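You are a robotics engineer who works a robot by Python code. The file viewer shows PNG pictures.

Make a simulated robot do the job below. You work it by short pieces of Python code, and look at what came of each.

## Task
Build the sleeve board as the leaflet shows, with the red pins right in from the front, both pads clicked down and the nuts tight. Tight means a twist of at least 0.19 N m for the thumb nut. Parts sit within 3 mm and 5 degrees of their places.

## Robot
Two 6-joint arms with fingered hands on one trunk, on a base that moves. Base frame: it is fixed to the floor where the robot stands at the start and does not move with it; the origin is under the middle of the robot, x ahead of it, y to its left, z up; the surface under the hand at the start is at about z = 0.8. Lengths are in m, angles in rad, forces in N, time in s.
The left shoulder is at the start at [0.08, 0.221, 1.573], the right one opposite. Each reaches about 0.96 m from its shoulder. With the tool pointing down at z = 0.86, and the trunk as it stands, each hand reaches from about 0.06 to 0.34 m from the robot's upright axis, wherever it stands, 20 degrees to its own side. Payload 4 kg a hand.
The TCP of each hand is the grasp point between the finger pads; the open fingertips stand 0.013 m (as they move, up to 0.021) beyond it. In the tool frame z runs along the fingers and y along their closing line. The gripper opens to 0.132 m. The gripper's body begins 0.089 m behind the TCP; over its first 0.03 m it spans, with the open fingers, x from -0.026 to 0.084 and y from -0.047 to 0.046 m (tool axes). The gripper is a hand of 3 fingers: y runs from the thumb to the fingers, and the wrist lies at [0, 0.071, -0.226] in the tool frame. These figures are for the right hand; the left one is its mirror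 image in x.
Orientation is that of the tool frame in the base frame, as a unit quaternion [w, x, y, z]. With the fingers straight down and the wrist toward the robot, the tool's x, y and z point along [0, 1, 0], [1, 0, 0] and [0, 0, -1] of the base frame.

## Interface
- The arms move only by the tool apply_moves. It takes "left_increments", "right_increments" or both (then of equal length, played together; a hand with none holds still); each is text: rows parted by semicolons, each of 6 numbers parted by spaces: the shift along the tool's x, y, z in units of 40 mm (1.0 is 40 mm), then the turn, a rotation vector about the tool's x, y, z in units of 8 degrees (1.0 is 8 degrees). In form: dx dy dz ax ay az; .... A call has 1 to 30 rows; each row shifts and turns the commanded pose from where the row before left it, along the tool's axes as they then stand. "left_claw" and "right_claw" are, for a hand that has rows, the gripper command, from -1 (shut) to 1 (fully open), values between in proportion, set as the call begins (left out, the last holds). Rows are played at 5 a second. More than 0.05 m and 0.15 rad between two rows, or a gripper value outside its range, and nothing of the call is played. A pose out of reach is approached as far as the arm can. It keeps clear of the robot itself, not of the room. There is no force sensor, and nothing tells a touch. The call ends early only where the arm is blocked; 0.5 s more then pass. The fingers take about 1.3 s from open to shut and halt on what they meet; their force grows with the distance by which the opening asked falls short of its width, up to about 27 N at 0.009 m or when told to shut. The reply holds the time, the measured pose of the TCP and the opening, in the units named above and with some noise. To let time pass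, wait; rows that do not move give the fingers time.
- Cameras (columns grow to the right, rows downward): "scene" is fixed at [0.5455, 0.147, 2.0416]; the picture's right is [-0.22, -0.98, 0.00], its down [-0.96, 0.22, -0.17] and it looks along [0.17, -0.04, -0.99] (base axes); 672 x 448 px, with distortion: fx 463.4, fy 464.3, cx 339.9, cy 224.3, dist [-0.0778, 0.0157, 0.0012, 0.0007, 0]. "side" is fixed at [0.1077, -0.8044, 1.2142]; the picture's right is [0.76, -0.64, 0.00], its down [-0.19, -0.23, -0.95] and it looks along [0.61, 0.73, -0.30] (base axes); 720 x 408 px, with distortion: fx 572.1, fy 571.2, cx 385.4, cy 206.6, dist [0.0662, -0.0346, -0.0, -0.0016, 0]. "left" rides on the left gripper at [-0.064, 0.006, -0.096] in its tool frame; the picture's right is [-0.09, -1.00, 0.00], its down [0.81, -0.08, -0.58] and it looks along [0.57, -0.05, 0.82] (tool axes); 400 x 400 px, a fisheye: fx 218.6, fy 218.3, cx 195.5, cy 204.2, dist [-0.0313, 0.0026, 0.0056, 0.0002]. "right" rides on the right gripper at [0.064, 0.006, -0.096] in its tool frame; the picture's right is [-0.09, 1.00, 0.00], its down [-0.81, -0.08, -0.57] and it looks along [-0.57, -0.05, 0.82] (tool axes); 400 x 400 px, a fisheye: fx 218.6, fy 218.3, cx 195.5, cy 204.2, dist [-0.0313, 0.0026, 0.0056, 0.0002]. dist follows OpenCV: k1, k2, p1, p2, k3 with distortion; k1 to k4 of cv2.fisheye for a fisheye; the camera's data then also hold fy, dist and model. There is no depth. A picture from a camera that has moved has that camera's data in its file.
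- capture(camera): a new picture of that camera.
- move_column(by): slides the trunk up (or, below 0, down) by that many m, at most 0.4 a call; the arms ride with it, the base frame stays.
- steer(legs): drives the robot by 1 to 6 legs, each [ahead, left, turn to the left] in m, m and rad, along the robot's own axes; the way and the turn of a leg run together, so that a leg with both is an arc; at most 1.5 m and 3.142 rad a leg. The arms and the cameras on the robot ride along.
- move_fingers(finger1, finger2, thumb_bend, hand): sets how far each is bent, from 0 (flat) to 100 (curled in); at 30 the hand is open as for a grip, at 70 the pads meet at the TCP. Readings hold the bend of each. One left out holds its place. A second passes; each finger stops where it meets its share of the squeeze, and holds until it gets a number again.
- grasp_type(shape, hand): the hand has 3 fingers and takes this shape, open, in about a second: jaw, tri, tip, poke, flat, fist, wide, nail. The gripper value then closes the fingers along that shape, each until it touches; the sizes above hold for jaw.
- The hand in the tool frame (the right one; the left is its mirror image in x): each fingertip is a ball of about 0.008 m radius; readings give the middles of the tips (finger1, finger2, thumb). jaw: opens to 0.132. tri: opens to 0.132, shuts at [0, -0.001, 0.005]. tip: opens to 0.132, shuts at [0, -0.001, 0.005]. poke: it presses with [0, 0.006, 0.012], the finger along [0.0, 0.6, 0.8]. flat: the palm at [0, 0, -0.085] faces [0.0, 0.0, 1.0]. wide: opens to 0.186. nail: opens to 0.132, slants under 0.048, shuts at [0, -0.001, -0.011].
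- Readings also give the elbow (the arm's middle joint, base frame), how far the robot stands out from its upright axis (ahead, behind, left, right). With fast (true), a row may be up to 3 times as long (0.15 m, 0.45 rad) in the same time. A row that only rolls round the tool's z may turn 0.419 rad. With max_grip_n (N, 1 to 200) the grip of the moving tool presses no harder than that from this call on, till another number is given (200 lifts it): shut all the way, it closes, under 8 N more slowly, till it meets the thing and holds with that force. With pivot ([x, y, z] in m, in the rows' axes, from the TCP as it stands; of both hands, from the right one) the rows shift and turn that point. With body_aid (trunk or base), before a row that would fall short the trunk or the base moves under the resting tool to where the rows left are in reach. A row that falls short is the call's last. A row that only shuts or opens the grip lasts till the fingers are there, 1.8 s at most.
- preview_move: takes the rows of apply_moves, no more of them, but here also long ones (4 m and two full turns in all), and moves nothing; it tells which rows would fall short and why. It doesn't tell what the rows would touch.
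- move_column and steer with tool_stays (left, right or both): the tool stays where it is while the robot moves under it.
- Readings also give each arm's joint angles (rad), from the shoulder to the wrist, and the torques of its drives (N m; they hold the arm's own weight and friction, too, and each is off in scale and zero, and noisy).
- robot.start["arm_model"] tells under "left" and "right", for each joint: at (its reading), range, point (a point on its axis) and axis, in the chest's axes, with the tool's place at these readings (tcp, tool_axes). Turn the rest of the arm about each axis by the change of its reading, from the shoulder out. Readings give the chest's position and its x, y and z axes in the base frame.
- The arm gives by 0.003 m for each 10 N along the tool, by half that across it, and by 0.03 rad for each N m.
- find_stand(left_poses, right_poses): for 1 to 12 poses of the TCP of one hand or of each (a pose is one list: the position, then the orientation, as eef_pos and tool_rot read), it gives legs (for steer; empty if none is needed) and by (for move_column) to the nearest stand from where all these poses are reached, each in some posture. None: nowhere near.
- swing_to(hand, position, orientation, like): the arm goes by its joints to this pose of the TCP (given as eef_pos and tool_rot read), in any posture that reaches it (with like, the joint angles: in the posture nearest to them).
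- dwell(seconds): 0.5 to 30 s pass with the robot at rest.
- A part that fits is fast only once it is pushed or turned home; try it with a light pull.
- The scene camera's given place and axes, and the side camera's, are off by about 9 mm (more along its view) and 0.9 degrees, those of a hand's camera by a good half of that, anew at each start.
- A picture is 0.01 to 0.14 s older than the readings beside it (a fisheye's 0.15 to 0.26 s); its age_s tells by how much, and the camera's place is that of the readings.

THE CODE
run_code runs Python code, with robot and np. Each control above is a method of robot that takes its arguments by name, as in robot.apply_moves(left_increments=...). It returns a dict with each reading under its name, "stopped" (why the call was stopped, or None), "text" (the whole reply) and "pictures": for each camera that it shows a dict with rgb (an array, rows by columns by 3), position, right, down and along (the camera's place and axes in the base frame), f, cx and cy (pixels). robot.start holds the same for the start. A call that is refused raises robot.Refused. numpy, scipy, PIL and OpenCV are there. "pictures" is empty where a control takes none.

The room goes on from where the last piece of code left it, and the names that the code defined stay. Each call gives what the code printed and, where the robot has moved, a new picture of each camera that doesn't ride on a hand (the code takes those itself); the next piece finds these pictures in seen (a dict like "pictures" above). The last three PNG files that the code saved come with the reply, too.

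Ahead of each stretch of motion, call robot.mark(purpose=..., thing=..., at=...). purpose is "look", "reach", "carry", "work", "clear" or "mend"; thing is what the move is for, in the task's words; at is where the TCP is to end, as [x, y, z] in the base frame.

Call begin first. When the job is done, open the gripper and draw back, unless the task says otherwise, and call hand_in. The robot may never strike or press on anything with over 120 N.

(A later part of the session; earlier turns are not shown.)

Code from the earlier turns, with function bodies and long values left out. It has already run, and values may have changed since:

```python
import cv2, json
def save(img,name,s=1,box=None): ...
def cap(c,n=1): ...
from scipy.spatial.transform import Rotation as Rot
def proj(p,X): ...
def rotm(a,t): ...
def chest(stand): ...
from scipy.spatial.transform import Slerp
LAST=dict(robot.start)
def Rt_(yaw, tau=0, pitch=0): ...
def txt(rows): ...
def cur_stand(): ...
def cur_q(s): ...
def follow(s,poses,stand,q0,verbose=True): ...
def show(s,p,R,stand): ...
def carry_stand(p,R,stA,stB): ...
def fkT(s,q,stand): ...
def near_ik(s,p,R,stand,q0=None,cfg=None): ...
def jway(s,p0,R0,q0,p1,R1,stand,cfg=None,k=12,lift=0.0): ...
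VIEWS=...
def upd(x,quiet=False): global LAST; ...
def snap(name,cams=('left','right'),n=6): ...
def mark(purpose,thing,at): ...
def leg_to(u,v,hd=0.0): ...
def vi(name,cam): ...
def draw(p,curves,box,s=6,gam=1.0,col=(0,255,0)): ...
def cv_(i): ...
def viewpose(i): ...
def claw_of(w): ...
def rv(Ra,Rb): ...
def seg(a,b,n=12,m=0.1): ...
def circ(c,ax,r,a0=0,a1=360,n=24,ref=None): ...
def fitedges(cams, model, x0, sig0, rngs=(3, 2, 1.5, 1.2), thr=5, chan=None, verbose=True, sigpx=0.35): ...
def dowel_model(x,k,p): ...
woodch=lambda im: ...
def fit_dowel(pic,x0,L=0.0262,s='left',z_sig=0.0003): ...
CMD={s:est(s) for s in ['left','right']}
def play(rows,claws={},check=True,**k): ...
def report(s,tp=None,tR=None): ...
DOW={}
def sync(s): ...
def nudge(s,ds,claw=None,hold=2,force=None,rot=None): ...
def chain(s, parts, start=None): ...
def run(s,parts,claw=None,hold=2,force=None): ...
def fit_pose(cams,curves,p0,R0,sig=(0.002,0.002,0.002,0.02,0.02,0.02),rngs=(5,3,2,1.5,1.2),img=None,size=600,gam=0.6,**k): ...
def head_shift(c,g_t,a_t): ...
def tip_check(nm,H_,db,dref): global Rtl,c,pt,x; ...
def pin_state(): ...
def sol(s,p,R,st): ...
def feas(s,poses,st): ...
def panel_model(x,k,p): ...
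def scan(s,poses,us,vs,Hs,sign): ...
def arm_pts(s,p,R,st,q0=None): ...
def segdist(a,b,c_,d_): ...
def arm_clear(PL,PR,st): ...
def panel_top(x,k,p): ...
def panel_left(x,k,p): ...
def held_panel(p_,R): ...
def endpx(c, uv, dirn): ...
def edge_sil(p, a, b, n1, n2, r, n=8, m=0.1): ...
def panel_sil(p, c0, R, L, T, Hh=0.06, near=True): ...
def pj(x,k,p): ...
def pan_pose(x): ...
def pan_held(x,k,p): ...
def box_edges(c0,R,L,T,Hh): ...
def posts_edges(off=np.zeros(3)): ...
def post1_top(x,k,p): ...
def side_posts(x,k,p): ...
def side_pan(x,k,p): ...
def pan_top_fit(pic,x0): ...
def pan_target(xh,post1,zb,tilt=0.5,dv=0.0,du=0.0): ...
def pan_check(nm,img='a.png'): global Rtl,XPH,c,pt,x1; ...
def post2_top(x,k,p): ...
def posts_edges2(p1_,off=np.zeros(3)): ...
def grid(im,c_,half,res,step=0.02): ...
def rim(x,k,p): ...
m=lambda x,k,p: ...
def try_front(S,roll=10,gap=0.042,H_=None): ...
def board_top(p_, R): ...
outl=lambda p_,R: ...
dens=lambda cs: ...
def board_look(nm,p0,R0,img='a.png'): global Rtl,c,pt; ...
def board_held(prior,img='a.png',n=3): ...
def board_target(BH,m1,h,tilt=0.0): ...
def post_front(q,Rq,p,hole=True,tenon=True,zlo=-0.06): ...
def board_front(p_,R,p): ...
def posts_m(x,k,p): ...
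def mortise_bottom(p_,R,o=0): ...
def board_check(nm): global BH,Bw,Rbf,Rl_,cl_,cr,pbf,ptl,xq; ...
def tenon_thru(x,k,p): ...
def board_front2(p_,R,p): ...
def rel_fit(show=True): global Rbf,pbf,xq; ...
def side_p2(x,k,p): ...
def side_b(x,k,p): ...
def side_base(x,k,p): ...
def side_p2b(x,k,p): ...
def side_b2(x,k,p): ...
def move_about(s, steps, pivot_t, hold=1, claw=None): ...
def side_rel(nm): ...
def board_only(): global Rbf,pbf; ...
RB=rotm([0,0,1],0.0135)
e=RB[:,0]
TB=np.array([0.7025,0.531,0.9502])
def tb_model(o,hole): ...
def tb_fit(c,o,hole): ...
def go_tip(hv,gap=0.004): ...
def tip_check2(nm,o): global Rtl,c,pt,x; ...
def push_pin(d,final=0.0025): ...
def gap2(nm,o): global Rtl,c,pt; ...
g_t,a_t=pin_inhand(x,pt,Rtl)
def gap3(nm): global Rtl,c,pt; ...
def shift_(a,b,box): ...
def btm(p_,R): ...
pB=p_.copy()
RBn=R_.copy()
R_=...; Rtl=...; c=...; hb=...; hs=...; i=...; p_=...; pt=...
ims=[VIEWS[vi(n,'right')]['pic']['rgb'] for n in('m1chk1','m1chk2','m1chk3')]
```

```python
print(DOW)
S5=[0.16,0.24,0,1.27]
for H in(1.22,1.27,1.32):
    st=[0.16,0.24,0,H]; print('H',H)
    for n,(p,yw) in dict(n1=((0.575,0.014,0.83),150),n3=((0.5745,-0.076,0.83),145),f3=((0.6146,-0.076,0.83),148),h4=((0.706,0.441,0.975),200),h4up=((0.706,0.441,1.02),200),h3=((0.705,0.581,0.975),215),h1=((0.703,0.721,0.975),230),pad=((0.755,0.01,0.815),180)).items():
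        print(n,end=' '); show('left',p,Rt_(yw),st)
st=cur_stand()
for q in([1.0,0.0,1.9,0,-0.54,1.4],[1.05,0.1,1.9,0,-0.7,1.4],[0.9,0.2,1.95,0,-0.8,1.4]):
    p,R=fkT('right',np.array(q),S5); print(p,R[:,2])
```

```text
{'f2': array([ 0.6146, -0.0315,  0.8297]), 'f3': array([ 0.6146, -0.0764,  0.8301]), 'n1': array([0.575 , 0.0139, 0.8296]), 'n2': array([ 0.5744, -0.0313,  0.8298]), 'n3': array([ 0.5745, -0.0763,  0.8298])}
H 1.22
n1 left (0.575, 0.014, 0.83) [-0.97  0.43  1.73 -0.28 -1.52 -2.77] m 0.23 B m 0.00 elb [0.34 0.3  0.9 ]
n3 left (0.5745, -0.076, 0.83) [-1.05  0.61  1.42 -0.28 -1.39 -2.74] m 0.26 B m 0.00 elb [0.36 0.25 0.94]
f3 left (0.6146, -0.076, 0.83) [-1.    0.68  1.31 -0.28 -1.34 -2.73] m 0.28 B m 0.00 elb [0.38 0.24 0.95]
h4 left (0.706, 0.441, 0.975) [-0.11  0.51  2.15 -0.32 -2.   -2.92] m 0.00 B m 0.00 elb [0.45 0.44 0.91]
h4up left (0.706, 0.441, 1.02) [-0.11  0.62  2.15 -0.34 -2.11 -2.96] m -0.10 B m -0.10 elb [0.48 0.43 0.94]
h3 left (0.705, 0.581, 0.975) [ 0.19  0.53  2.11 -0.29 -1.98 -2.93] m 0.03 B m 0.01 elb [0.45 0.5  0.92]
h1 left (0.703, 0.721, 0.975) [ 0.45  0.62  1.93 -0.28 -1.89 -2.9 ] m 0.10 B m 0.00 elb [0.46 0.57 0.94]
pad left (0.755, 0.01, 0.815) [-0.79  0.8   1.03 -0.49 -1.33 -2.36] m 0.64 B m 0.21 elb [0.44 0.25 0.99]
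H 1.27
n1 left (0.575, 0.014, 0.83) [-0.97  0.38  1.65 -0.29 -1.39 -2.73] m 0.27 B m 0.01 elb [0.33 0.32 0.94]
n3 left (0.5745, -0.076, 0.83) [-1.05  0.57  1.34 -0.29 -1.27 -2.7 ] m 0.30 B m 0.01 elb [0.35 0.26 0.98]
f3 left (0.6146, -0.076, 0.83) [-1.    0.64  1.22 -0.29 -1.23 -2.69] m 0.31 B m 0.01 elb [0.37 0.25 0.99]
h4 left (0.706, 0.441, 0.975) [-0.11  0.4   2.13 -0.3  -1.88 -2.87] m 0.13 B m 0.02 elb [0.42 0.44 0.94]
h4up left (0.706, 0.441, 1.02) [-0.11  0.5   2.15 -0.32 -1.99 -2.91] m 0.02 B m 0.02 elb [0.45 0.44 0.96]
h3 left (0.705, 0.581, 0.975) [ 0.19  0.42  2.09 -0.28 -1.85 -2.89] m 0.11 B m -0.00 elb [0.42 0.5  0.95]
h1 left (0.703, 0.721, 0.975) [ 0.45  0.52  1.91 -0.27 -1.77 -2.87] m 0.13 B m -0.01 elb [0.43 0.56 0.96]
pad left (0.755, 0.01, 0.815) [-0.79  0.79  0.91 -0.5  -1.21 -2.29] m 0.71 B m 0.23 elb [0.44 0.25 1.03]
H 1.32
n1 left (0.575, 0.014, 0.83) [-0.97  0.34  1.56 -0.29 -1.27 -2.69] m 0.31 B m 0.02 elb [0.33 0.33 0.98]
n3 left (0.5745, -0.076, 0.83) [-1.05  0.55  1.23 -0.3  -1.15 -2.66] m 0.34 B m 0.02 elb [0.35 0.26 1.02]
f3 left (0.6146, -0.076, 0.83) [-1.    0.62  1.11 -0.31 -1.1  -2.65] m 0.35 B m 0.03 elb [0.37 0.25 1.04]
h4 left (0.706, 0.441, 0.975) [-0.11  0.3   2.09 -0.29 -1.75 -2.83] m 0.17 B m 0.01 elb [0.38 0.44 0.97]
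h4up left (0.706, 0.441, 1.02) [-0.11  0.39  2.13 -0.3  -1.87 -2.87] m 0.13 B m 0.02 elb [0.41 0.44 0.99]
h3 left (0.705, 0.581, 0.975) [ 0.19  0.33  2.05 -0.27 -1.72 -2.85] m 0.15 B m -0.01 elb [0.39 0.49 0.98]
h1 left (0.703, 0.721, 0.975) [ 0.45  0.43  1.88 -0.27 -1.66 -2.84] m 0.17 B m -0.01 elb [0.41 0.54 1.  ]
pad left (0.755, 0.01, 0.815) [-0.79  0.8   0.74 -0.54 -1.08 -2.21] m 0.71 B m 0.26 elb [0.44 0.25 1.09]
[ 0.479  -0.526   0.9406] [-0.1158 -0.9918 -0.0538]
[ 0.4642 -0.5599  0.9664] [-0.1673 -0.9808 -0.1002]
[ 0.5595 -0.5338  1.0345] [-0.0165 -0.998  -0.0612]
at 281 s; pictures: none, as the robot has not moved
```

```python
def azi(s,p,st):
    c,Rc=chest(st); sh=c+Rc@np.array([0.074,0.221 if s=='left' else -0.221,0]); return np.degrees(np.arctan2(p[1]-sh[1],p[0]-sh[0]))
def mg(s,p,R,st):
    r=sol(s,p,R,st)
    if r is None: return -1,0
    return r[1],np.sign(r[0][5])
print('phase A')
for H in(1.27,1.30,1.33):
  for u in(0.12,0.14,0.16,0.18):
    row=[]
    for v in(0.18,0.21,0.24,0.27):
        st=[u,v,0,H]
        P_=[(p,Rt_(azi('left',p,st)+200)) for p in[(0.6146,-0.076,0.83),(0.5745,-0.076,0.83),(0.706,0.441,1.01),(0.703,0.721,1.01),(0.703,0.721,0.965)]]+[((0.755,0.01,0.812),Rt_(176))]
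        m,sg=feas('left',P_,st); row.append('%5.2f'%m)
    print(H,u,row)
print('phase B')
for H in(1.27,1.30,1.33):
  for u in(0.14,0.16,0.18):
    row=[]
    for v in(0.40,0.44,0.48,0.52,0.56):
        st=[u,v,0,H]
        m,sg=feas('left',[((0.706,0.56,1.02),Rt_(181)),((0.706,0.56,0.96),Rt_(181))],st); m2,sg2=feas('right',[((0.768,-0.23,0.812),Rt_(180))],st); row.append('%5.2f/%5.2f'%(m*(sg<0),m2))
    print(H,u,row)
```

```text
phase A
1.27 0.12 [' 0.09', ' 0.09', ' 0.09', '-1.00']
1.27 0.14 [' 0.08', ' 0.08', ' 0.08', ' 0.08']
1.27 0.16 [' 0.05', ' 0.04', ' 0.04', ' 0.05']
1.27 0.18 [' 0.01', ' 0.01', ' 0.01', ' 0.02']
1.3 0.12 [' 0.11', ' 0.11', ' 0.06', '-1.00']
1.3 0.14 [' 0.10', ' 0.10', ' 0.10', '-0.09']
1.3 0.16 [' 0.09', ' 0.09', ' 0.09', ' 0.10']
1.3 0.18 [' 0.09', ' 0.09', ' 0.09', ' 0.09']
1.33 0.12 [' 0.13', ' 0.13', '-1.00', '-1.00']
1.33 0.14 [' 0.12', ' 0.12', ' 0.09', '-1.00']
1.33 0.16 [' 0.12', ' 0.12', ' 0.12', '-0.05']
1.33 0.18 [' 0.11', ' 0.11', ' 0.11', ' 0.11']
phase B
1.27 0.14 ['-0.05/ 0.48', '-0.00/ 0.25', ' 0.05/-1.00', ' 0.10/-1.00', ' 0.13/-1.00']
1.27 0.16 ['-0.05/ 0.59', '-0.00/ 0.39', ' 0.05/ 0.06', ' 0.07/-1.00', ' 0.09/-1.00']
1.27 0.18 ['-0.05/ 0.62', '-0.00/ 0.50', ' 0.02/ 0.24', ' 0.04/-1.00', ' 0.06/-1.00']
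1.3 0.14 ['-0.04/ 0.39', ' 0.01/ 0.11', ' 0.07/-1.00', ' 0.12/-1.00', ' 0.18/-1.00']
1.3 0.16 ['-0.04/ 0.51', ' 0.01/ 0.28', ' 0.07/-1.00', ' 0.12/-1.00', ' 0.16/-1.00']
1.3 0.18 ['-0.04/ 0.60', ' 0.01/ 0.41', ' 0.07/ 0.10', ' 0.11/-1.00', ' 0.13/-1.00']
1.33 0.14 ['-0.04/ 0.27', ' 0.02/-1.00', ' 0.08/-1.00', ' 0.14/-1.00', ' 0.20/-1.00']
1.33 0.16 ['-0.03/ 0.40', ' 0.03/ 0.13', ' 0.09/-1.00', ' 0.15/-1.00', ' 0.21/-1.00']
1.33 0.18 ['-0.03/ 0.51', ' 0.03/ 0.29', ' 0.09/-1.00', ' 0.15/-1.00', ' 0.20/-1.00']
at 281 s; pictures: none, as the robot has not moved
```

```python
def yawrange(s,p,st):
    ok=[]; 
    for yw in range(-180,180,10):
        r=sol(s,p,Rt_(yw),st)
        ok.append('.' if r is None else ('#' if r[1]>0.05 else '-'))
    return ''.join(ok)
for s in('right','left'):
  for st in([0.18,0.66,0,1.27],[0.18,0.66,0,1.33],[0.18,0.66,0,1.40],[0.18,0.66,0,1.47],[0.12,0.66,0,1.40],[0.18,0.48,0,1.33],[0.18,0.48,0,1.40],[0.18,0.3,0,1.40]):
    print(s,st,yawrange(s,(0.68,0.341,0.965),st),yawrange(s,(0.735,0.341,0.965),st),yawrange(s,(0.893,0.2,0.812),st))
```

```text
right [0.18, 0.66, 0, 1.27] -##----------------------------###-- -####-------------------------####-- #######...................########-#
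right [0.18, 0.66, 0, 1.33] -####------------------------#####-- -#####----------------------######-- #####.......................######-#
right [0.18, 0.66, 0, 1.4] #######--------------------#######-- ########-------------------#######-- --.............................--#-#
right [0.18, 0.66, 0, 1.47] ########------------------########-- #########-----------------########-- ....................................
right [0.12, 0.66, 0, 1.4] ########-------------------#######-- -########-----------------########-- ....................................
right [0.18, 0.48, 0, 1.33] ---#####------------------------#### ---#####-----------------------##### -########-................-########-
right [0.18, 0.48, 0, 1.4] ---######---------------------###### ---#######-------------------####### -#####-......................-#####-
right [0.18, 0.3, 0, 1.4] ###--#######-------------------##### ##--########------------------###### #-#####-.......................-####
left [0.18, 0.66, 0, 1.27] ######..............-#########--#### ###-...................-#######--### ....................................
left [0.18, 0.66, 0, 1.33] #####-...............-########--#### ##-.....................-######--### ....................................
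left [0.18, 0.66, 0, 1.4] ####..................-#######--#### #-........................#####--### ....................................
left [0.18, 0.66, 0, 1.47] #-.......................######-#### ............................--#-##-. ....................................
left [0.12, 0.66, 0, 1.4] #.........................-####--### .................................... ....................................
left [0.18, 0.48, 0, 1.33] ####---------------------######---## ######------------------########--## ....................................
left [0.18, 0.48, 0, 1.4] ######-----------------########---## #######----------------#########--## ....................................
left [0.18, 0.3, 0, 1.4] ######--------------------#######--# #######-------------------#######--- ....................................
at 281 s; pictures: none, as the robot has not moved
```

```python
st=cur_stand(); S5=[0.14,0.22,0,1.271]
p0,R0=CMD['right']; pb=p0-e*0.055+np.array([0,0,0.003]); qb=near_ik('right',pb,R0,st,cur_q('right')); print(qb)
for qp in([0.55,-0.1,2.0,0,-0.65,1.4],[0.7,-0.1,2.0,0,-0.65,1.4],[0.7,0.0,2.1,0,-0.9,1.4]):
    qp=np.array(qp); pp,Rp=fkT('right',qp,st); pp5,Rp5=fkT('right',qp,S5); print('park',pp,pp5,Rp5[:,2])
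    W,q1=jway('right',pb,R0,qb,pp,Rp,st,k=8); print(np.array([w[0] for w in W]).round(3).T)
    PL=[(np.array(p),Rt_(azi('left',p,S5)+200)) for p in[(0.6146,-0.076,0.83),(0.5745,-0.076,0.83),(0.5745,-0.076,0.9),(0.575,0.014,0.83)]]+[(np.array((0.755,0.01,0.812)),Rt_(176))]
    out=[]
    for pl in PL:
        ql,A=arm_pts('left',*pl,S5); qr,B=arm_pts('right',pp5,Rp5,S5,qp); out.append(min(segdist(a[0],a[1],b[0],b[1])-a[2]-b[2] for a in A for b in B))
    print('clear',np.round(out,3))
```

```text
[-0.7118 -0.0951  2.0077 -0.152  -0.5557  1.571 ]
park [ 0.5351 -0.1034  0.9167] [ 0.6359 -0.3636  0.9167] [ 0.3185 -0.938  -0.1366]
[[ 0.63   0.655  0.666  0.665  0.651  0.624  0.585  0.535]
 [ 0.458  0.376  0.291  0.206  0.122  0.041 -0.035 -0.103]
 [ 0.94   0.937  0.933  0.93   0.927  0.923  0.92   0.917]]
clear [0.042 0.02  0.025 0.095 0.163]
park [ 0.4766 -0.1626  0.9165] [ 0.577  -0.4224  0.9165] [ 0.1748 -0.975  -0.1371]
[[ 0.633  0.659  0.668  0.66   0.636  0.597  0.543  0.477]
 [ 0.448  0.355  0.26   0.165  0.072 -0.015 -0.094 -0.163]
 [ 0.94   0.937  0.933  0.93   0.927  0.923  0.92   0.916]]
clear [0.092 0.068 0.074 0.136 0.197]
park [ 0.4865 -0.171   0.9732] [ 0.5868 -0.4308  0.9732] [ 0.169 -0.97  -0.175]
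[[ 0.635  0.663  0.673  0.667  0.645  0.606  0.553  0.486]
 [ 0.448  0.356  0.26   0.163  0.069 -0.02  -0.101 -0.171]
 [ 0.947  0.951  0.954  0.958  0.962  0.966  0.969  0.973]]
clear [0.085 0.065 0.068 0.132 0.198]
at 281 s; pictures: none, as the robot has not moved
```

```python
qp=np.array([0.7,0.0,2.1,0,-0.9,1.4]); pp,Rp=fkT('right',qp,st)
def Rmix(Ra,Rb,t): return Slerp([0,1],Rot.from_matrix(np.array([Ra,Rb])))(t).as_matrix()
WR=[(pb,R0),(np.array([0.590,0.45,0.962]),Rmix(R0,Rp,0.17)),(np.array([0.595,0.33,0.98]),Rmix(R0,Rp,0.36)),(np.array([0.61,0.15,0.985]),Rmix(R0,Rp,0.60)),(pp,Rp)]
p1=p0-e*0.0015
partsR=[([(pb,R0)],dict(n=4,ease=1)),(WR[1:],dict(ease=2))]
rowsR,PPR=chain('right',partsR); print(len(rowsR))
follow('right',PPR[::2],st,cur_q('right'))
# left: to above dowel n1 as seen from S5
def dow_pose(d,st_,h=0.0,yaw=None):
    yaw=azi('left',d,st_)+200 if yaw is None else yaw; R=Rt_(yaw)
    return np.array(d)+[0,0,h]-R@np.array([0.006,-0.0005,-0.0005]),R
pl5,Rl5=dow_pose(DOW['n1'],S5,0.06); pl,Rl=carry_stand(pl5,Rl5,S5,st); print(pl5,pl,azi('left',DOW['n1'],S5))
print(CMD['left'][0],np.degrees(np.arctan2(CMD['left'][1][1,1],CMD['left'][1][0,1])),CMD['left'][1][:,2])
```

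```text
24
0 [0.637 0.536 0.941] [-0.63 -0.01  1.91 -0.01 -0.54  1.43] m 0.66 elb [0.14 0.28 0.9 ]
1 [0.604 0.535 0.943] [-0.69 -0.07  1.98 -0.11 -0.55  1.53] m 0.58 elb [0.12 0.26 0.89]
2 [0.592 0.519 0.947] [-0.7  -0.11  2.04 -0.2  -0.58  1.62] m 0.53 elb [0.11 0.25 0.89]
3 [0.59  0.449 0.962] [-0.65 -0.15  2.14 -0.37 -0.7   1.78] m 0.43 elb [0.1  0.24 0.89]
4 [0.593 0.37  0.976] [-0.52 -0.18  2.23 -0.39 -0.78  1.8 ] m 0.34 elb [0.09 0.24 0.9 ]
5 [0.598 0.29  0.982] [-0.36 -0.19  2.26 -0.36 -0.83  1.77] m 0.30 elb [0.08 0.24 0.9 ]
6 [0.607 0.21  0.984] [-0.17 -0.16  2.26 -0.29 -0.85  1.7 ] m 0.31 elb [0.09 0.25 0.9 ]
7 [0.609 0.13  0.985] [ 0.01 -0.12  2.23 -0.23 -0.88  1.64] m 0.34 elb [0.11 0.26 0.89]
8 [0.597 0.05  0.984] [ 0.18 -0.08  2.2  -0.17 -0.89  1.58] m 0.36 elb [0.12 0.26 0.89]
9 [ 0.571 -0.026  0.982] [ 0.35 -0.06  2.18 -0.11 -0.9   1.53] m 0.39 elb [0.13 0.25 0.89]
10 [ 0.535 -0.097  0.978] [ 0.52 -0.03  2.15 -0.06 -0.9   1.47] m 0.42 elb [0.13 0.24 0.9 ]
11 [ 0.496 -0.158  0.974] [ 0.67 -0.01  2.11 -0.01 -0.9   1.41] m 0.46 elb [0.14 0.23 0.9 ]
[0.5776 0.0194 0.8891] [0.4739 0.2792 0.8891] -49.78738571418525
[0.6378 0.7651 1.0086] -135.43564082688792 [ 0.0857 -0.0915 -0.9921]
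at 281 s; pictures: none, as the robot has not moved
```

```python
pL0,RL0=CMD['left']
WL=[(np.array([0.615,0.62,1.012]),Rmix(RL0,Rl5,0.27)),(np.array([0.555,0.43,0.965]),Rmix(RL0,Rl5,0.66)),(pl,Rl)]
def idle(s,n): return ([CMD[s]],dict(n=n))
rowsL,PPL=chain('left',[(WL,dict(n=19,ease=2))]); PPL=[CMD['left']]*5+PPL
print(follow('left',PPL,st,cur_q('left'),verbose=False)); print(arm_clear(PPL,PPR,st).round(2))
mark('clear','upper left red pin',pb)
nudge('right',[-e*0.0015],hold=0)
play({'right':np.zeros((2,6))},{'right':claw_of(0.026)}); report('right')
print(robot.preview_move(left_increments=txt(np.r_[np.zeros((5,6)),rowsL]),right_increments=txt(chain('right',partsR)[0]))['text'][:400])
```

```text
(array([-0.907 ,  0.4252,  1.764 , -0.2429, -1.5327, -2.8275]), np.float64(0.1046388169077086), np.float64(0.0617479905298593))
[0.13 0.12 0.11 0.11 0.12 0.13 0.14 0.15 0.15 0.16 0.16 0.17 0.17 0.17 0.18 0.17 0.17 0.16 0.16 0.16 0.15 0.15 0.15 0.14]
right t 281.2 p [0.6466 0.5352 0.9405]  | vs cmd [ 0.5 -0.5  0.4] [-0.1   0.02  0.32] w 0.0083 tips [[0.0124, 0.0058, 0.0041], [-0.0117, 0.0124, 0.004], [0.0001, -0.0089, 0.0028]] q [-0.62  0.01  1.9   0.02 -0.54  1.4 ] tq [ 0.29 13.19  7.8  -0.09  1.3  -0.27]
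right t 282.8 p [0.6467 0.535  0.9407]  | vs cmd [ 0.6 -0.7  0.6] [-0.14 -0.01  0.17] w 0.0267 tips [[0.012, 0.0224, 0.0047], [-0.0121, 0.0205, 0.0054], [0.0001, -0.0216, 0.0047]] q [-0.63  0.01  1.9   0.01 -0.54  1.41] tq [-0.38 13.04  6.97  0.31  1.12 -0.24]
every row is in reach
left fingertips at the last pose, as now bent (base frame): [[0.477, 0.24, 0.884], [0.461, 0.221, 0.884], [0.563, 0.154, 0.885]]
right fingertips at the last pose, as now bent (base frame): [[0.434, -0.262, 0.991], [0.426, -0.258, 0.969], [0.471, -0.256, 0.965]]
at 283 s; pictures: scene, side
```

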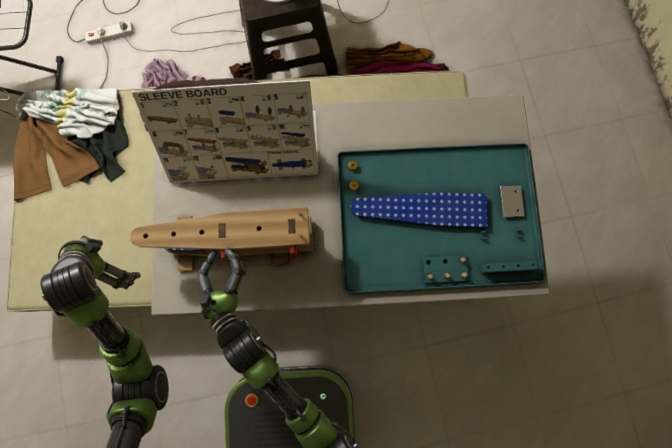

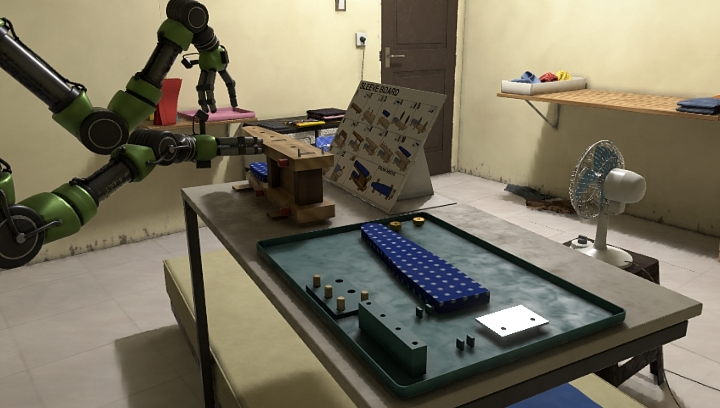

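```python
snap('m1free',('right',),n=6); i=vi('m1free','right'); c=cv_(i); pt,Rtl=viewpose(i)
p_,R_=fit_pose([c],btm,pB,RBn,sig=(0.006,0.003,0.003,0.02,0.02,0.02),rngs=(4,3,2,1.5,1.2)); print(p_,rv(R_,RB))
hc=p_+R_@np.array([-0.045,0,-0.013])
cs=[circ(hc,R_[:,0],0.0076),circ(hc-R_[:,0]*0.019,R_[:,0],0.0076)]
save(np.hstack([draw(c,cs,(160,140,260,240),7,0.6),draw(c,[],(160,140,260,240),7,0.6)]),'a.png')
```

```text
fit [-0.0014  0.      0.0001 -0.0015 -0.0145  0.0034] sd*1e3 [0.18 0.06 0.07 0.64 1.48 1.83] n 139 / 141 med 0.17
[0.7047 0.5312 0.9512] [-0.1853 -0.0476 -0.2856]
at 283 s; pictures: a.png
```

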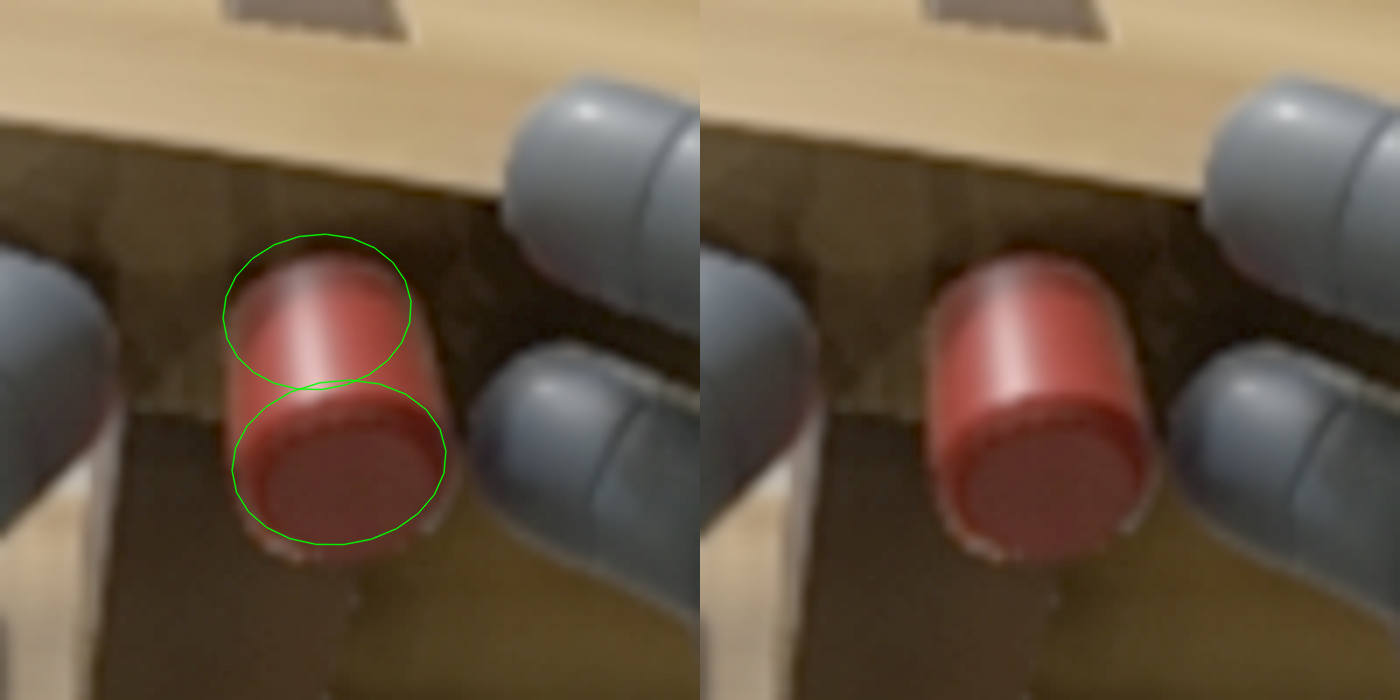

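```python
snap('m1freeL',('left',),n=10); cl=cv_(vi('m1freeL','left'))
def heads(p_,R_,cam,L=0.019):
    cs=[]
    for o in(0,-0.17):
        hc=p_+R_@np.array([-0.045,o,-0.013]); cs+=[circ(hc,R_[:,0],0.0076),circ(hc-R_[:,0]*L,R_[:,0],0.0076)]
    return cs
uv=proj(cl,np.array([hc]))[0]; print(uv)
box=(int(uv[0])-45,int(uv[1])-45,int(uv[0])+45,int(uv[1])+45)
box=tuple(int(np.clip(b,0,400)) for b in box)
a=draw(cl,heads(p_,R_,cl)+outl(p_,R_),box,8,0.6); b=draw(cl,[],box,8,0.6)
save(np.hstack([a,b]),'a.png')
save(np.hstack([draw(c,heads(p_,R_,c),(355,180,400,240),12,0.6),draw(c,[],(355,180,400,240),12,0.6)]),'b.png')
print([(i,VIEWS[i]['name'],viewpose(i)[0].round(4)) for i in range(140,170) if i<len(VIEWS) and VIEWS[i]['cam']=='right'])
```

```text
[ 82.9289 255.1192]
[(141, 'v89', array([0.5355, 0.3754, 0.9411])), (145, 'v90', array([0.5355, 0.3754, 0.9411])), (148, 'v91', array([0.5355, 0.3753, 0.9411])), (150, 'v92', array([0.5355, 0.3754, 0.9411])), (152, 'v93', array([0.5358, 0.3759, 0.9417])), (153, 'v94', array([0.5697, 0.362 , 0.9359])), (154, 'v95', array([0.6444, 0.3632, 0.9359])), (155, 'v96', array([0.6464, 0.3646, 0.936 ])), (156, 'v97', array([ 0.5915, -0.2535,  0.9162])), (157, 'v98', array([ 0.5909, -0.2583,  0.8926])), (158, 'v99', array([ 0.5893, -0.2548,  0.8913])), (159, 'v100', array([0.5493, 0.534 , 0.9383])), (163, 'v101', array([0.5682, 0.5343, 0.9392])), (164, 'v102', array([0.643 , 0.5359, 0.9396])), (165, 'm1chk0', array([0.643 , 0.5359, 0.9396])), (166, 'm1chk1', array([0.6438, 0.5354, 0.9404])), (167, 'm1chk2', array([0.6456, 0.5352, 0.94  ])), (168, 'm1chk3', array([0.647 , 0.536 , 0.9407])), (169, 'm1free', array([0.6467, 0.5348, 0.9408]))]
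at 283 s; pictures: a.png, b.png
```

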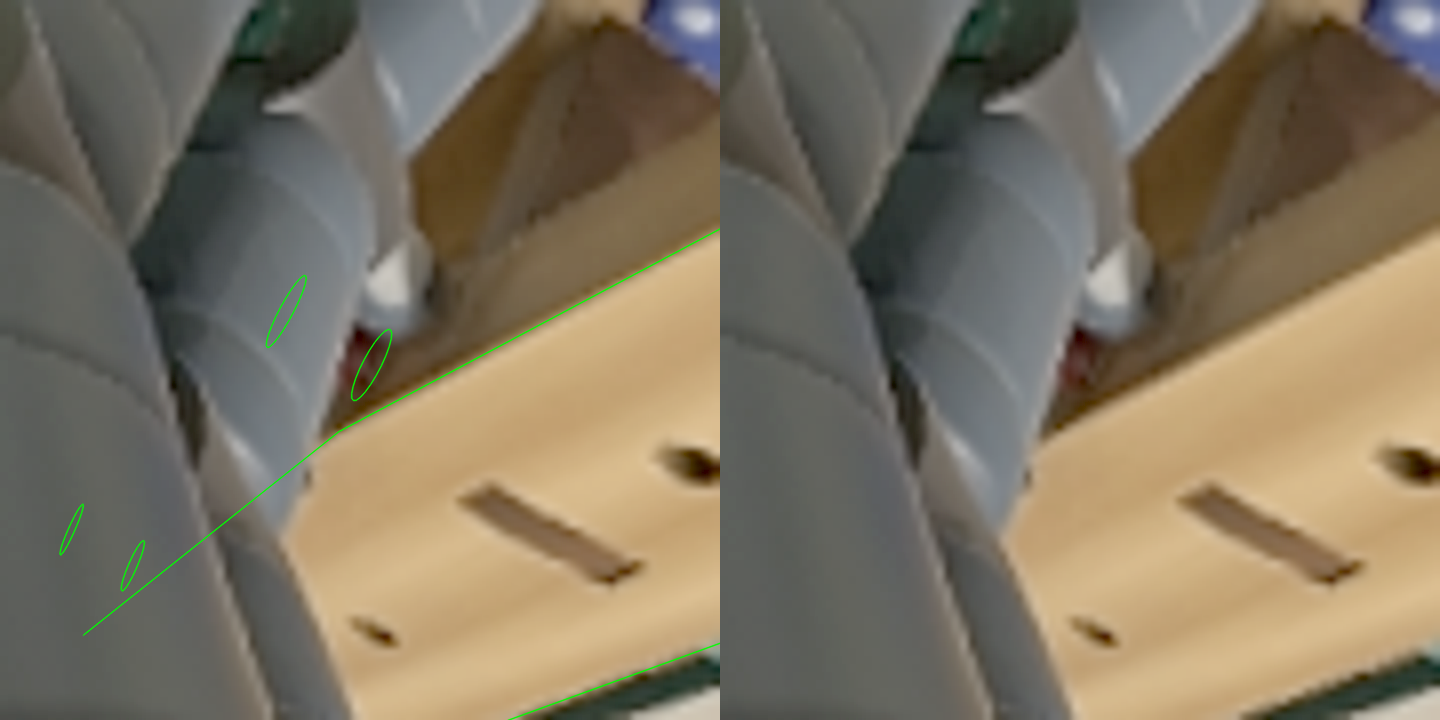

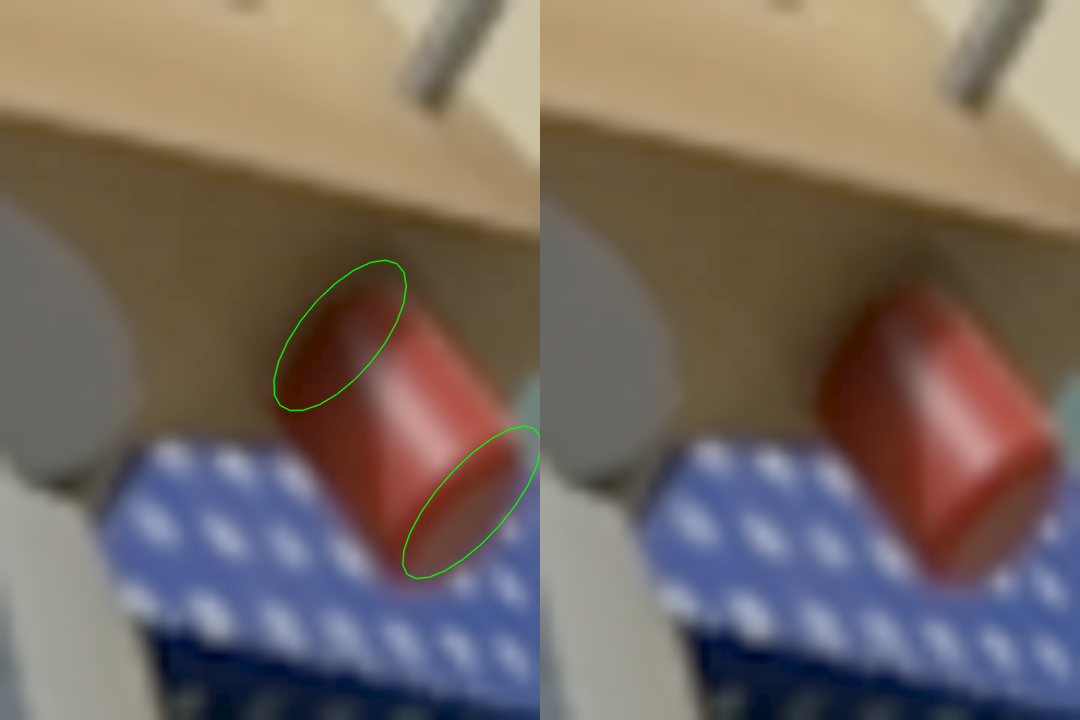

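```python
rowsR,PPR=chain('right',partsR); n=max(len(rowsR),len(rowsL)+5)
rL=np.r_[np.zeros((5,6)),rowsL]; rL=np.r_[rL,np.zeros((n-len(rL),6))]; rR=np.r_[rowsR,np.zeros((n-len(rowsR),6))]
mark('reach','dowel',pl)
play({'left':rL,'right':rR},{'left':claw_of(0.024)},max_grip_n=14)
report('left',pl,Rl5); report('right',pp,Rp)
TB=np.array([0.7047,0.5312,0.9505]); RB=rotm([0,0,1],0.0095); e=RB[:,0]
print(cur_stand(),leg_to(0.14-0.006,0.22))
```

```text
left t 288.3 p [0.4727 0.2793 0.8893] err mm [-1.2  0.1  0.2] deg [ 0.11 -0.14  0.62] | vs cmd [-1.2  0.1  0.2] [ 0.11 -0.14  0.19] w 0.0236 tips [[-0.0124, 0.0198, 0.0046], [0.0123, 0.0196, 0.0056], [0.0001, -0.0201, 0.0036]] q [-0.91  0.42  1.79 -0.25 -1.55 -2.83] tq [-0.1  18.29  7.1  -0.13  0.49 -0.15]
right t 288.3 p [ 0.4873 -0.1729  0.9737] err mm [ 0.8 -1.9  0.6] deg [-0.05  0.2  -0.05] | vs cmd [ 0.8 -1.9  0.6] [-0.05  0.2  -0.05] w 0.0256 tips [[0.0119, 0.0213, 0.0044], [-0.0115, 0.0216, 0.0064], [0.0001, -0.0216, 0.0047]] q [ 0.7  -0.    2.12 -0.   -0.91  1.4 ] tq [-0.33 12.66  6.3   0.27  1.1  -0.23]
[np.float64(0.03300387971747673), np.float64(0.47220491730137065), np.float64(0.007532925199432938), np.float64(1.2701)] [0.10598229324366676, -0.2528795760061485, -0.007532925199432938]
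at 288 s; pictures: scene, side
```

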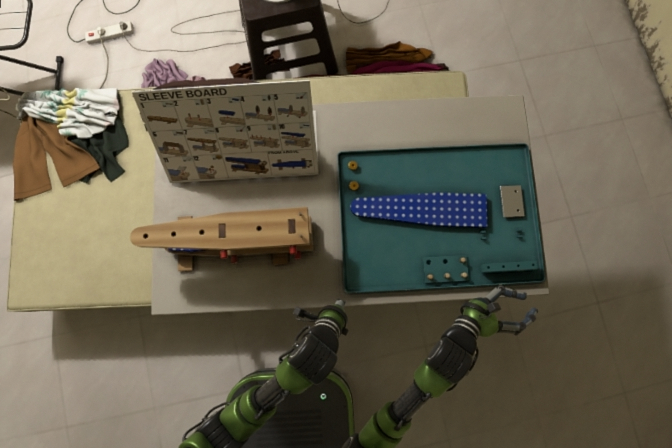

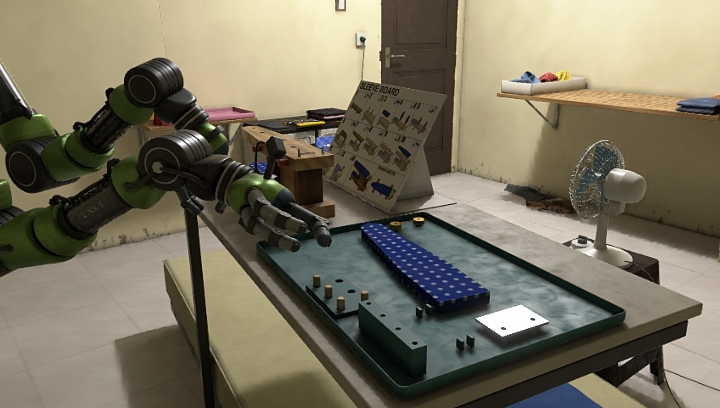

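```python
mark('reach','dowel',pl5)
upd(robot.steer(legs=[leg_to(0.14-0.006,0.22)]))
sync('left'); sync('right'); st=cur_stand(); print(st); report('left',pl5,Rl5)
snap('d0',('left','right'),n=6); snap('d0f',('scene','side'),n=6)
c=cv_(vi('d0','left'))
cs=[]
for n in('n1','n2','n3','f3'):
    x=fitedges([c],dowel_model,np.r_[DOW[n],0.006,0.0178],[0.003,0.003,0.0003,0.0002,0.0005],chan=woodch,thr=2,rngs=(4,3,2,1.5)); print(n,(x[:3]-DOW[n])*1000); cs+=dowel_model(x,0,c)
save(draw(c,cs,(0,0,400,400),3,0.7),'a.png')
```

```text
sync left [ 101.7 -256.5   -0.1] [ 0.05 -0.19 -0.51]
sync right [  98.1 -256.9    1.8] [-0.14  0.09 -0.86]
[np.float64(0.13822495757301365), np.float64(0.22156863745561683), np.float64(-0.006467074800567046), np.float64(1.2706)]
left t 291.0 p [0.5743 0.0229 0.8908] err mm [-3.3  3.5  1.7] deg [ 0.04 -0.09 -0.1 ] | vs cmd [-1.3  0.1  1.7] [-0.01  0.1  -0.01] w 0.0236 tips [[-0.0124, 0.0198, 0.0046], [0.0123, 0.0196, 0.0056], [0.0001, -0.0201, 0.0036]] q [-0.91  0.42  1.79 -0.25 -1.55 -2.83] tq [-0.55 19.4   6.97 -0.22  0.5  -0.15]
fit [0.5729 0.0136 0.8296 0.0059 0.0181] sd*1e3 [0.09 0.16 0.3  0.06 0.39] n 36 / 36 med 0.10
n1 [-2.1914 -0.31    0.0052]
fit [ 0.573  -0.0318  0.8298  0.0059  0.0181] sd*1e3 [0.17 0.26 0.3  0.12 0.4 ] n 25 / 36 med 0.17
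n2 [-1.3737 -0.5124  0.0111]
fit [ 0.5722 -0.0778  0.8298  0.006   0.0185] sd*1e3 [0.1  0.36 0.3  0.08 0.31] n 36 / 36 med 0.10
n3 [-2.3114 -1.5683  0.0469]
fit [ 0.615  -0.0733  0.8301  0.0061  0.0178] sd*1e3 [0.28 0.61 0.3  0.18 0.5 ] n 10 / 36 med 0.17
f3 [ 0.3758  3.133  -0.0248]
at 291 s; pictures: scene, side, a.png
```

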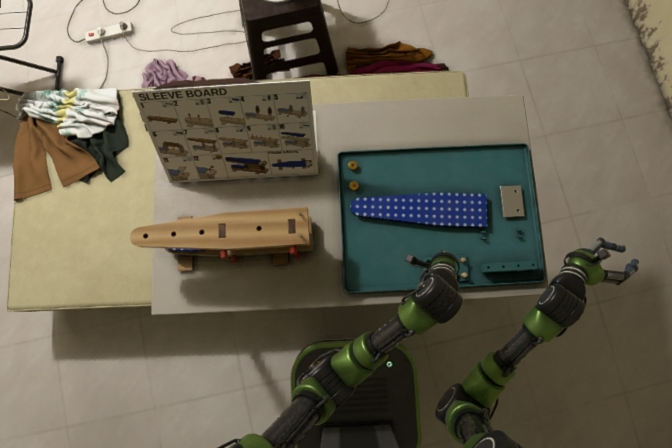

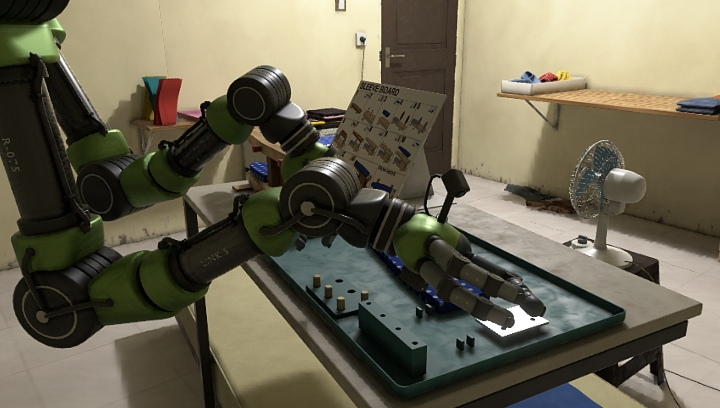

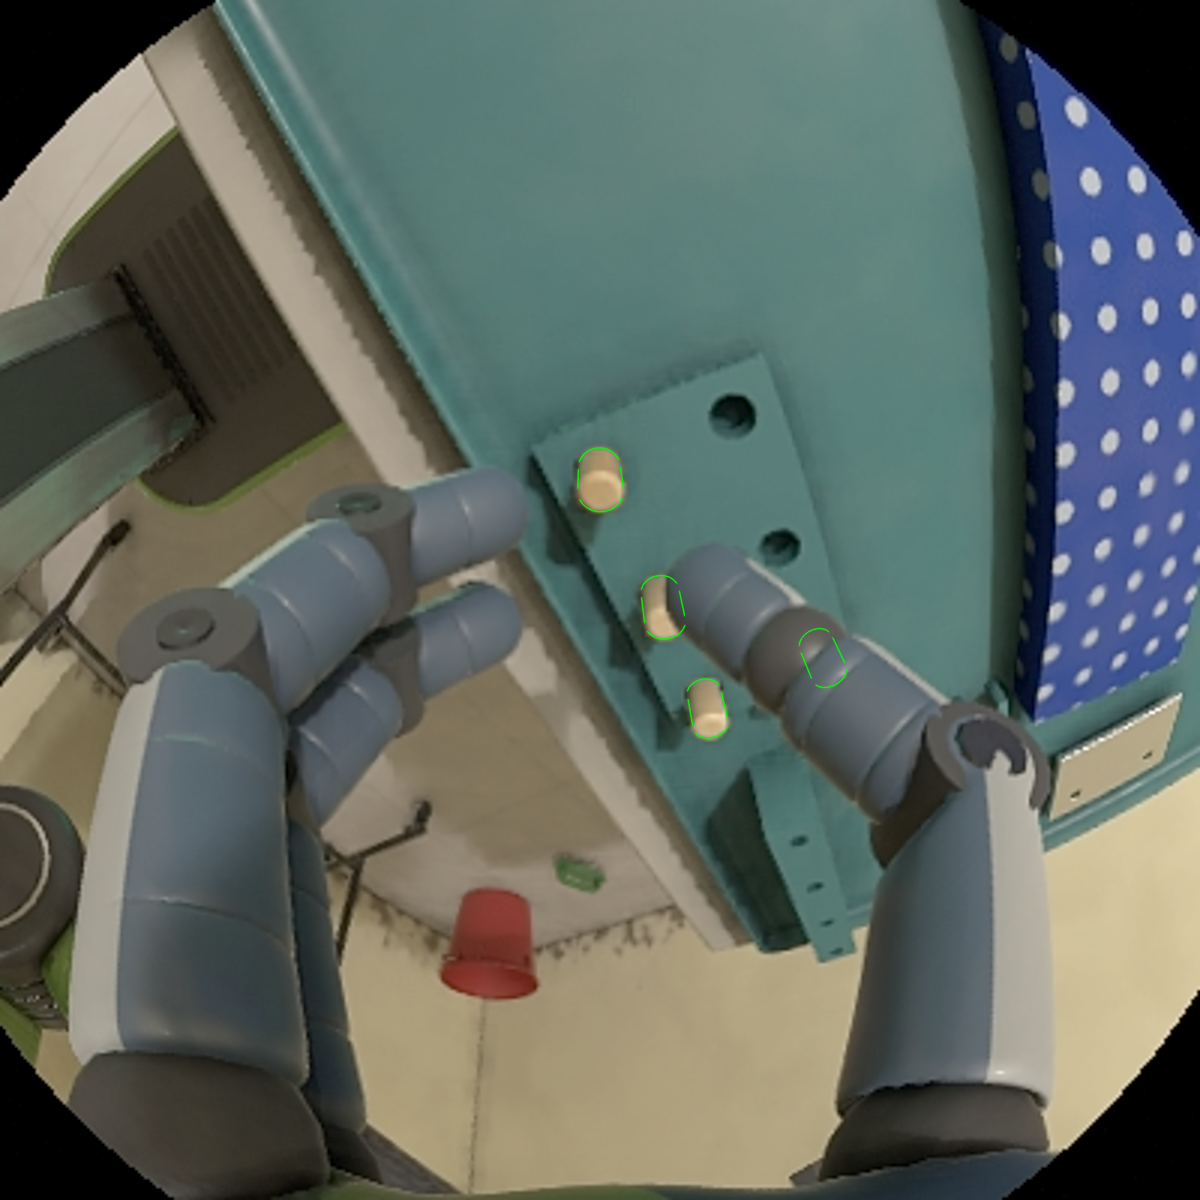

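```python
GD=np.array([0.006,-0.0005,-0.0005])
def see_dowel(nm,n,img=True,show_=True):
    snap(nm,('left',),n=6); i=vi(nm,'left'); c=cv_(i); pt,Rtl=viewpose(i)
    x=fitedges([c],dowel_model,np.r_[DOW[n],0.006,0.0178],[0.003,0.003,0.0003,0.0002,0.0005],chan=woodch,thr=2,rngs=(6,4,3,2,1.5))
    dt=Rtl.T@(x[:3]-pt); print('dowel in tool',(dt*1000).round(1))
    if img:
        uv=proj(c,x[None,:3])[0].astype(int); box=(uv[0]-50,uv[1]-50,uv[0]+50,uv[1]+50); save(draw(c,dowel_model(x,0,c),tuple(int(b) for b in box),6,0.7),'a.png')
    return dt
i=vi('d0','left'); pt,Rtl=viewpose(i); dt=Rtl.T@(np.array([0.5729,0.0136,0.8296])-pt); print(dt)
p,R=CMD['left']; tg=p+R@(dt-GD); print(tg)
mark('reach','dowel',tg)
run('left',[([(tg+np.array([0,0,0.022]),R),(tg,R)],dict(n=5,ease=1))],hold=2)
dt=see_dowel('d1a','n1')
```

```text
[ 0.0082 -0.0032  0.061 ]
[0.577  0.0195 0.8276]
left t 292.6 p [0.5751 0.0192 0.8285] err mm [-1.9 -0.3  0.9] deg [ 0.04  0.12 -0.02] | vs cmd [-1.9 -0.3  0.9] [ 0.04  0.12 -0.02] w 0.0236 tips [[-0.0124, 0.0198, 0.0046], [0.0123, 0.0196, 0.0056], [0.0001, -0.0201, 0.0036]] q [-0.92  0.36  1.69 -0.26 -1.39 -2.79] tq [ 0.08 17.97  7.17 -0.03  0.45 -0.15]
fit [0.574  0.0136 0.8296 0.0058 0.0182] sd*1e3 [0.1  0.21 0.3  0.05 0.27] n 36 / 36 med 0.13
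dowel in tool [ 5.3 -1.3 -1.9]
at 293 s; pictures: scene, side, a.png
```

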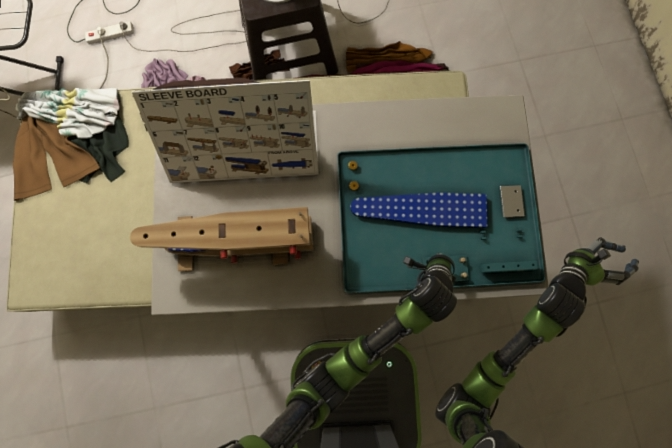

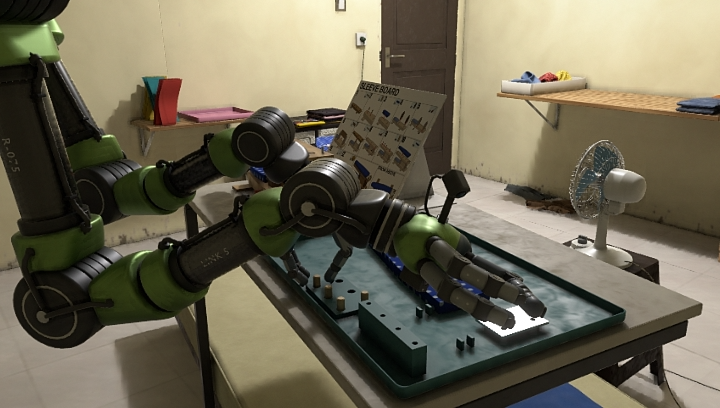

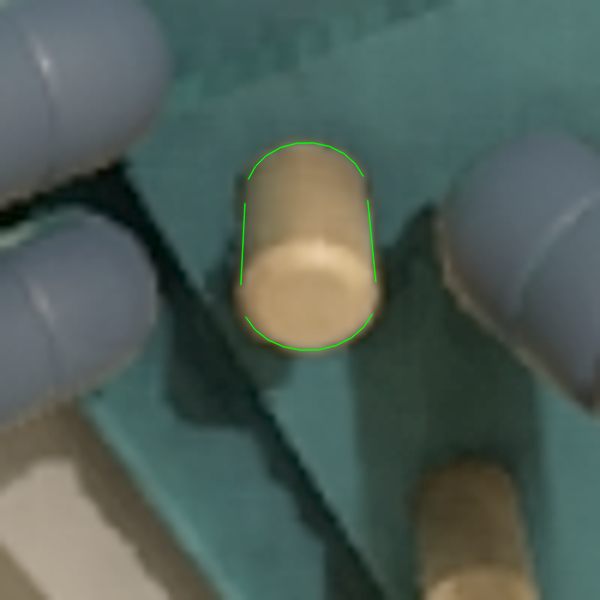

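```python
def pinch():
    x=upd(robot.move_fingers(finger2=70,thumb_bend=69.5,hand='left')); print('tips',LAST['left_fingertips'],'w',LAST['left_grip_width'])
pinch()
xh2=np.array([0.0062,-0.0008,-0.001,0,-0.04,0.0262])
pic=cap('left',6); xg,im=fit_dowel(pic,xh2); save(im,'a.png')
```

```text
tips [[-0.0124, 0.0198, 0.0046], [0.0117, 0.0142, 0.0053], [-0.0003, -0.0113, 0.004]] w 0.0181
fit [ 0.0068  0.002  -0.001   0.1184 -0.1097  0.0262] sd*1e3 [ 0.28  0.15  0.29 11.75  9.59  0.2 ] n 29 / 44 med 0.21
at 293 s; pictures: scene, side, a.png
```

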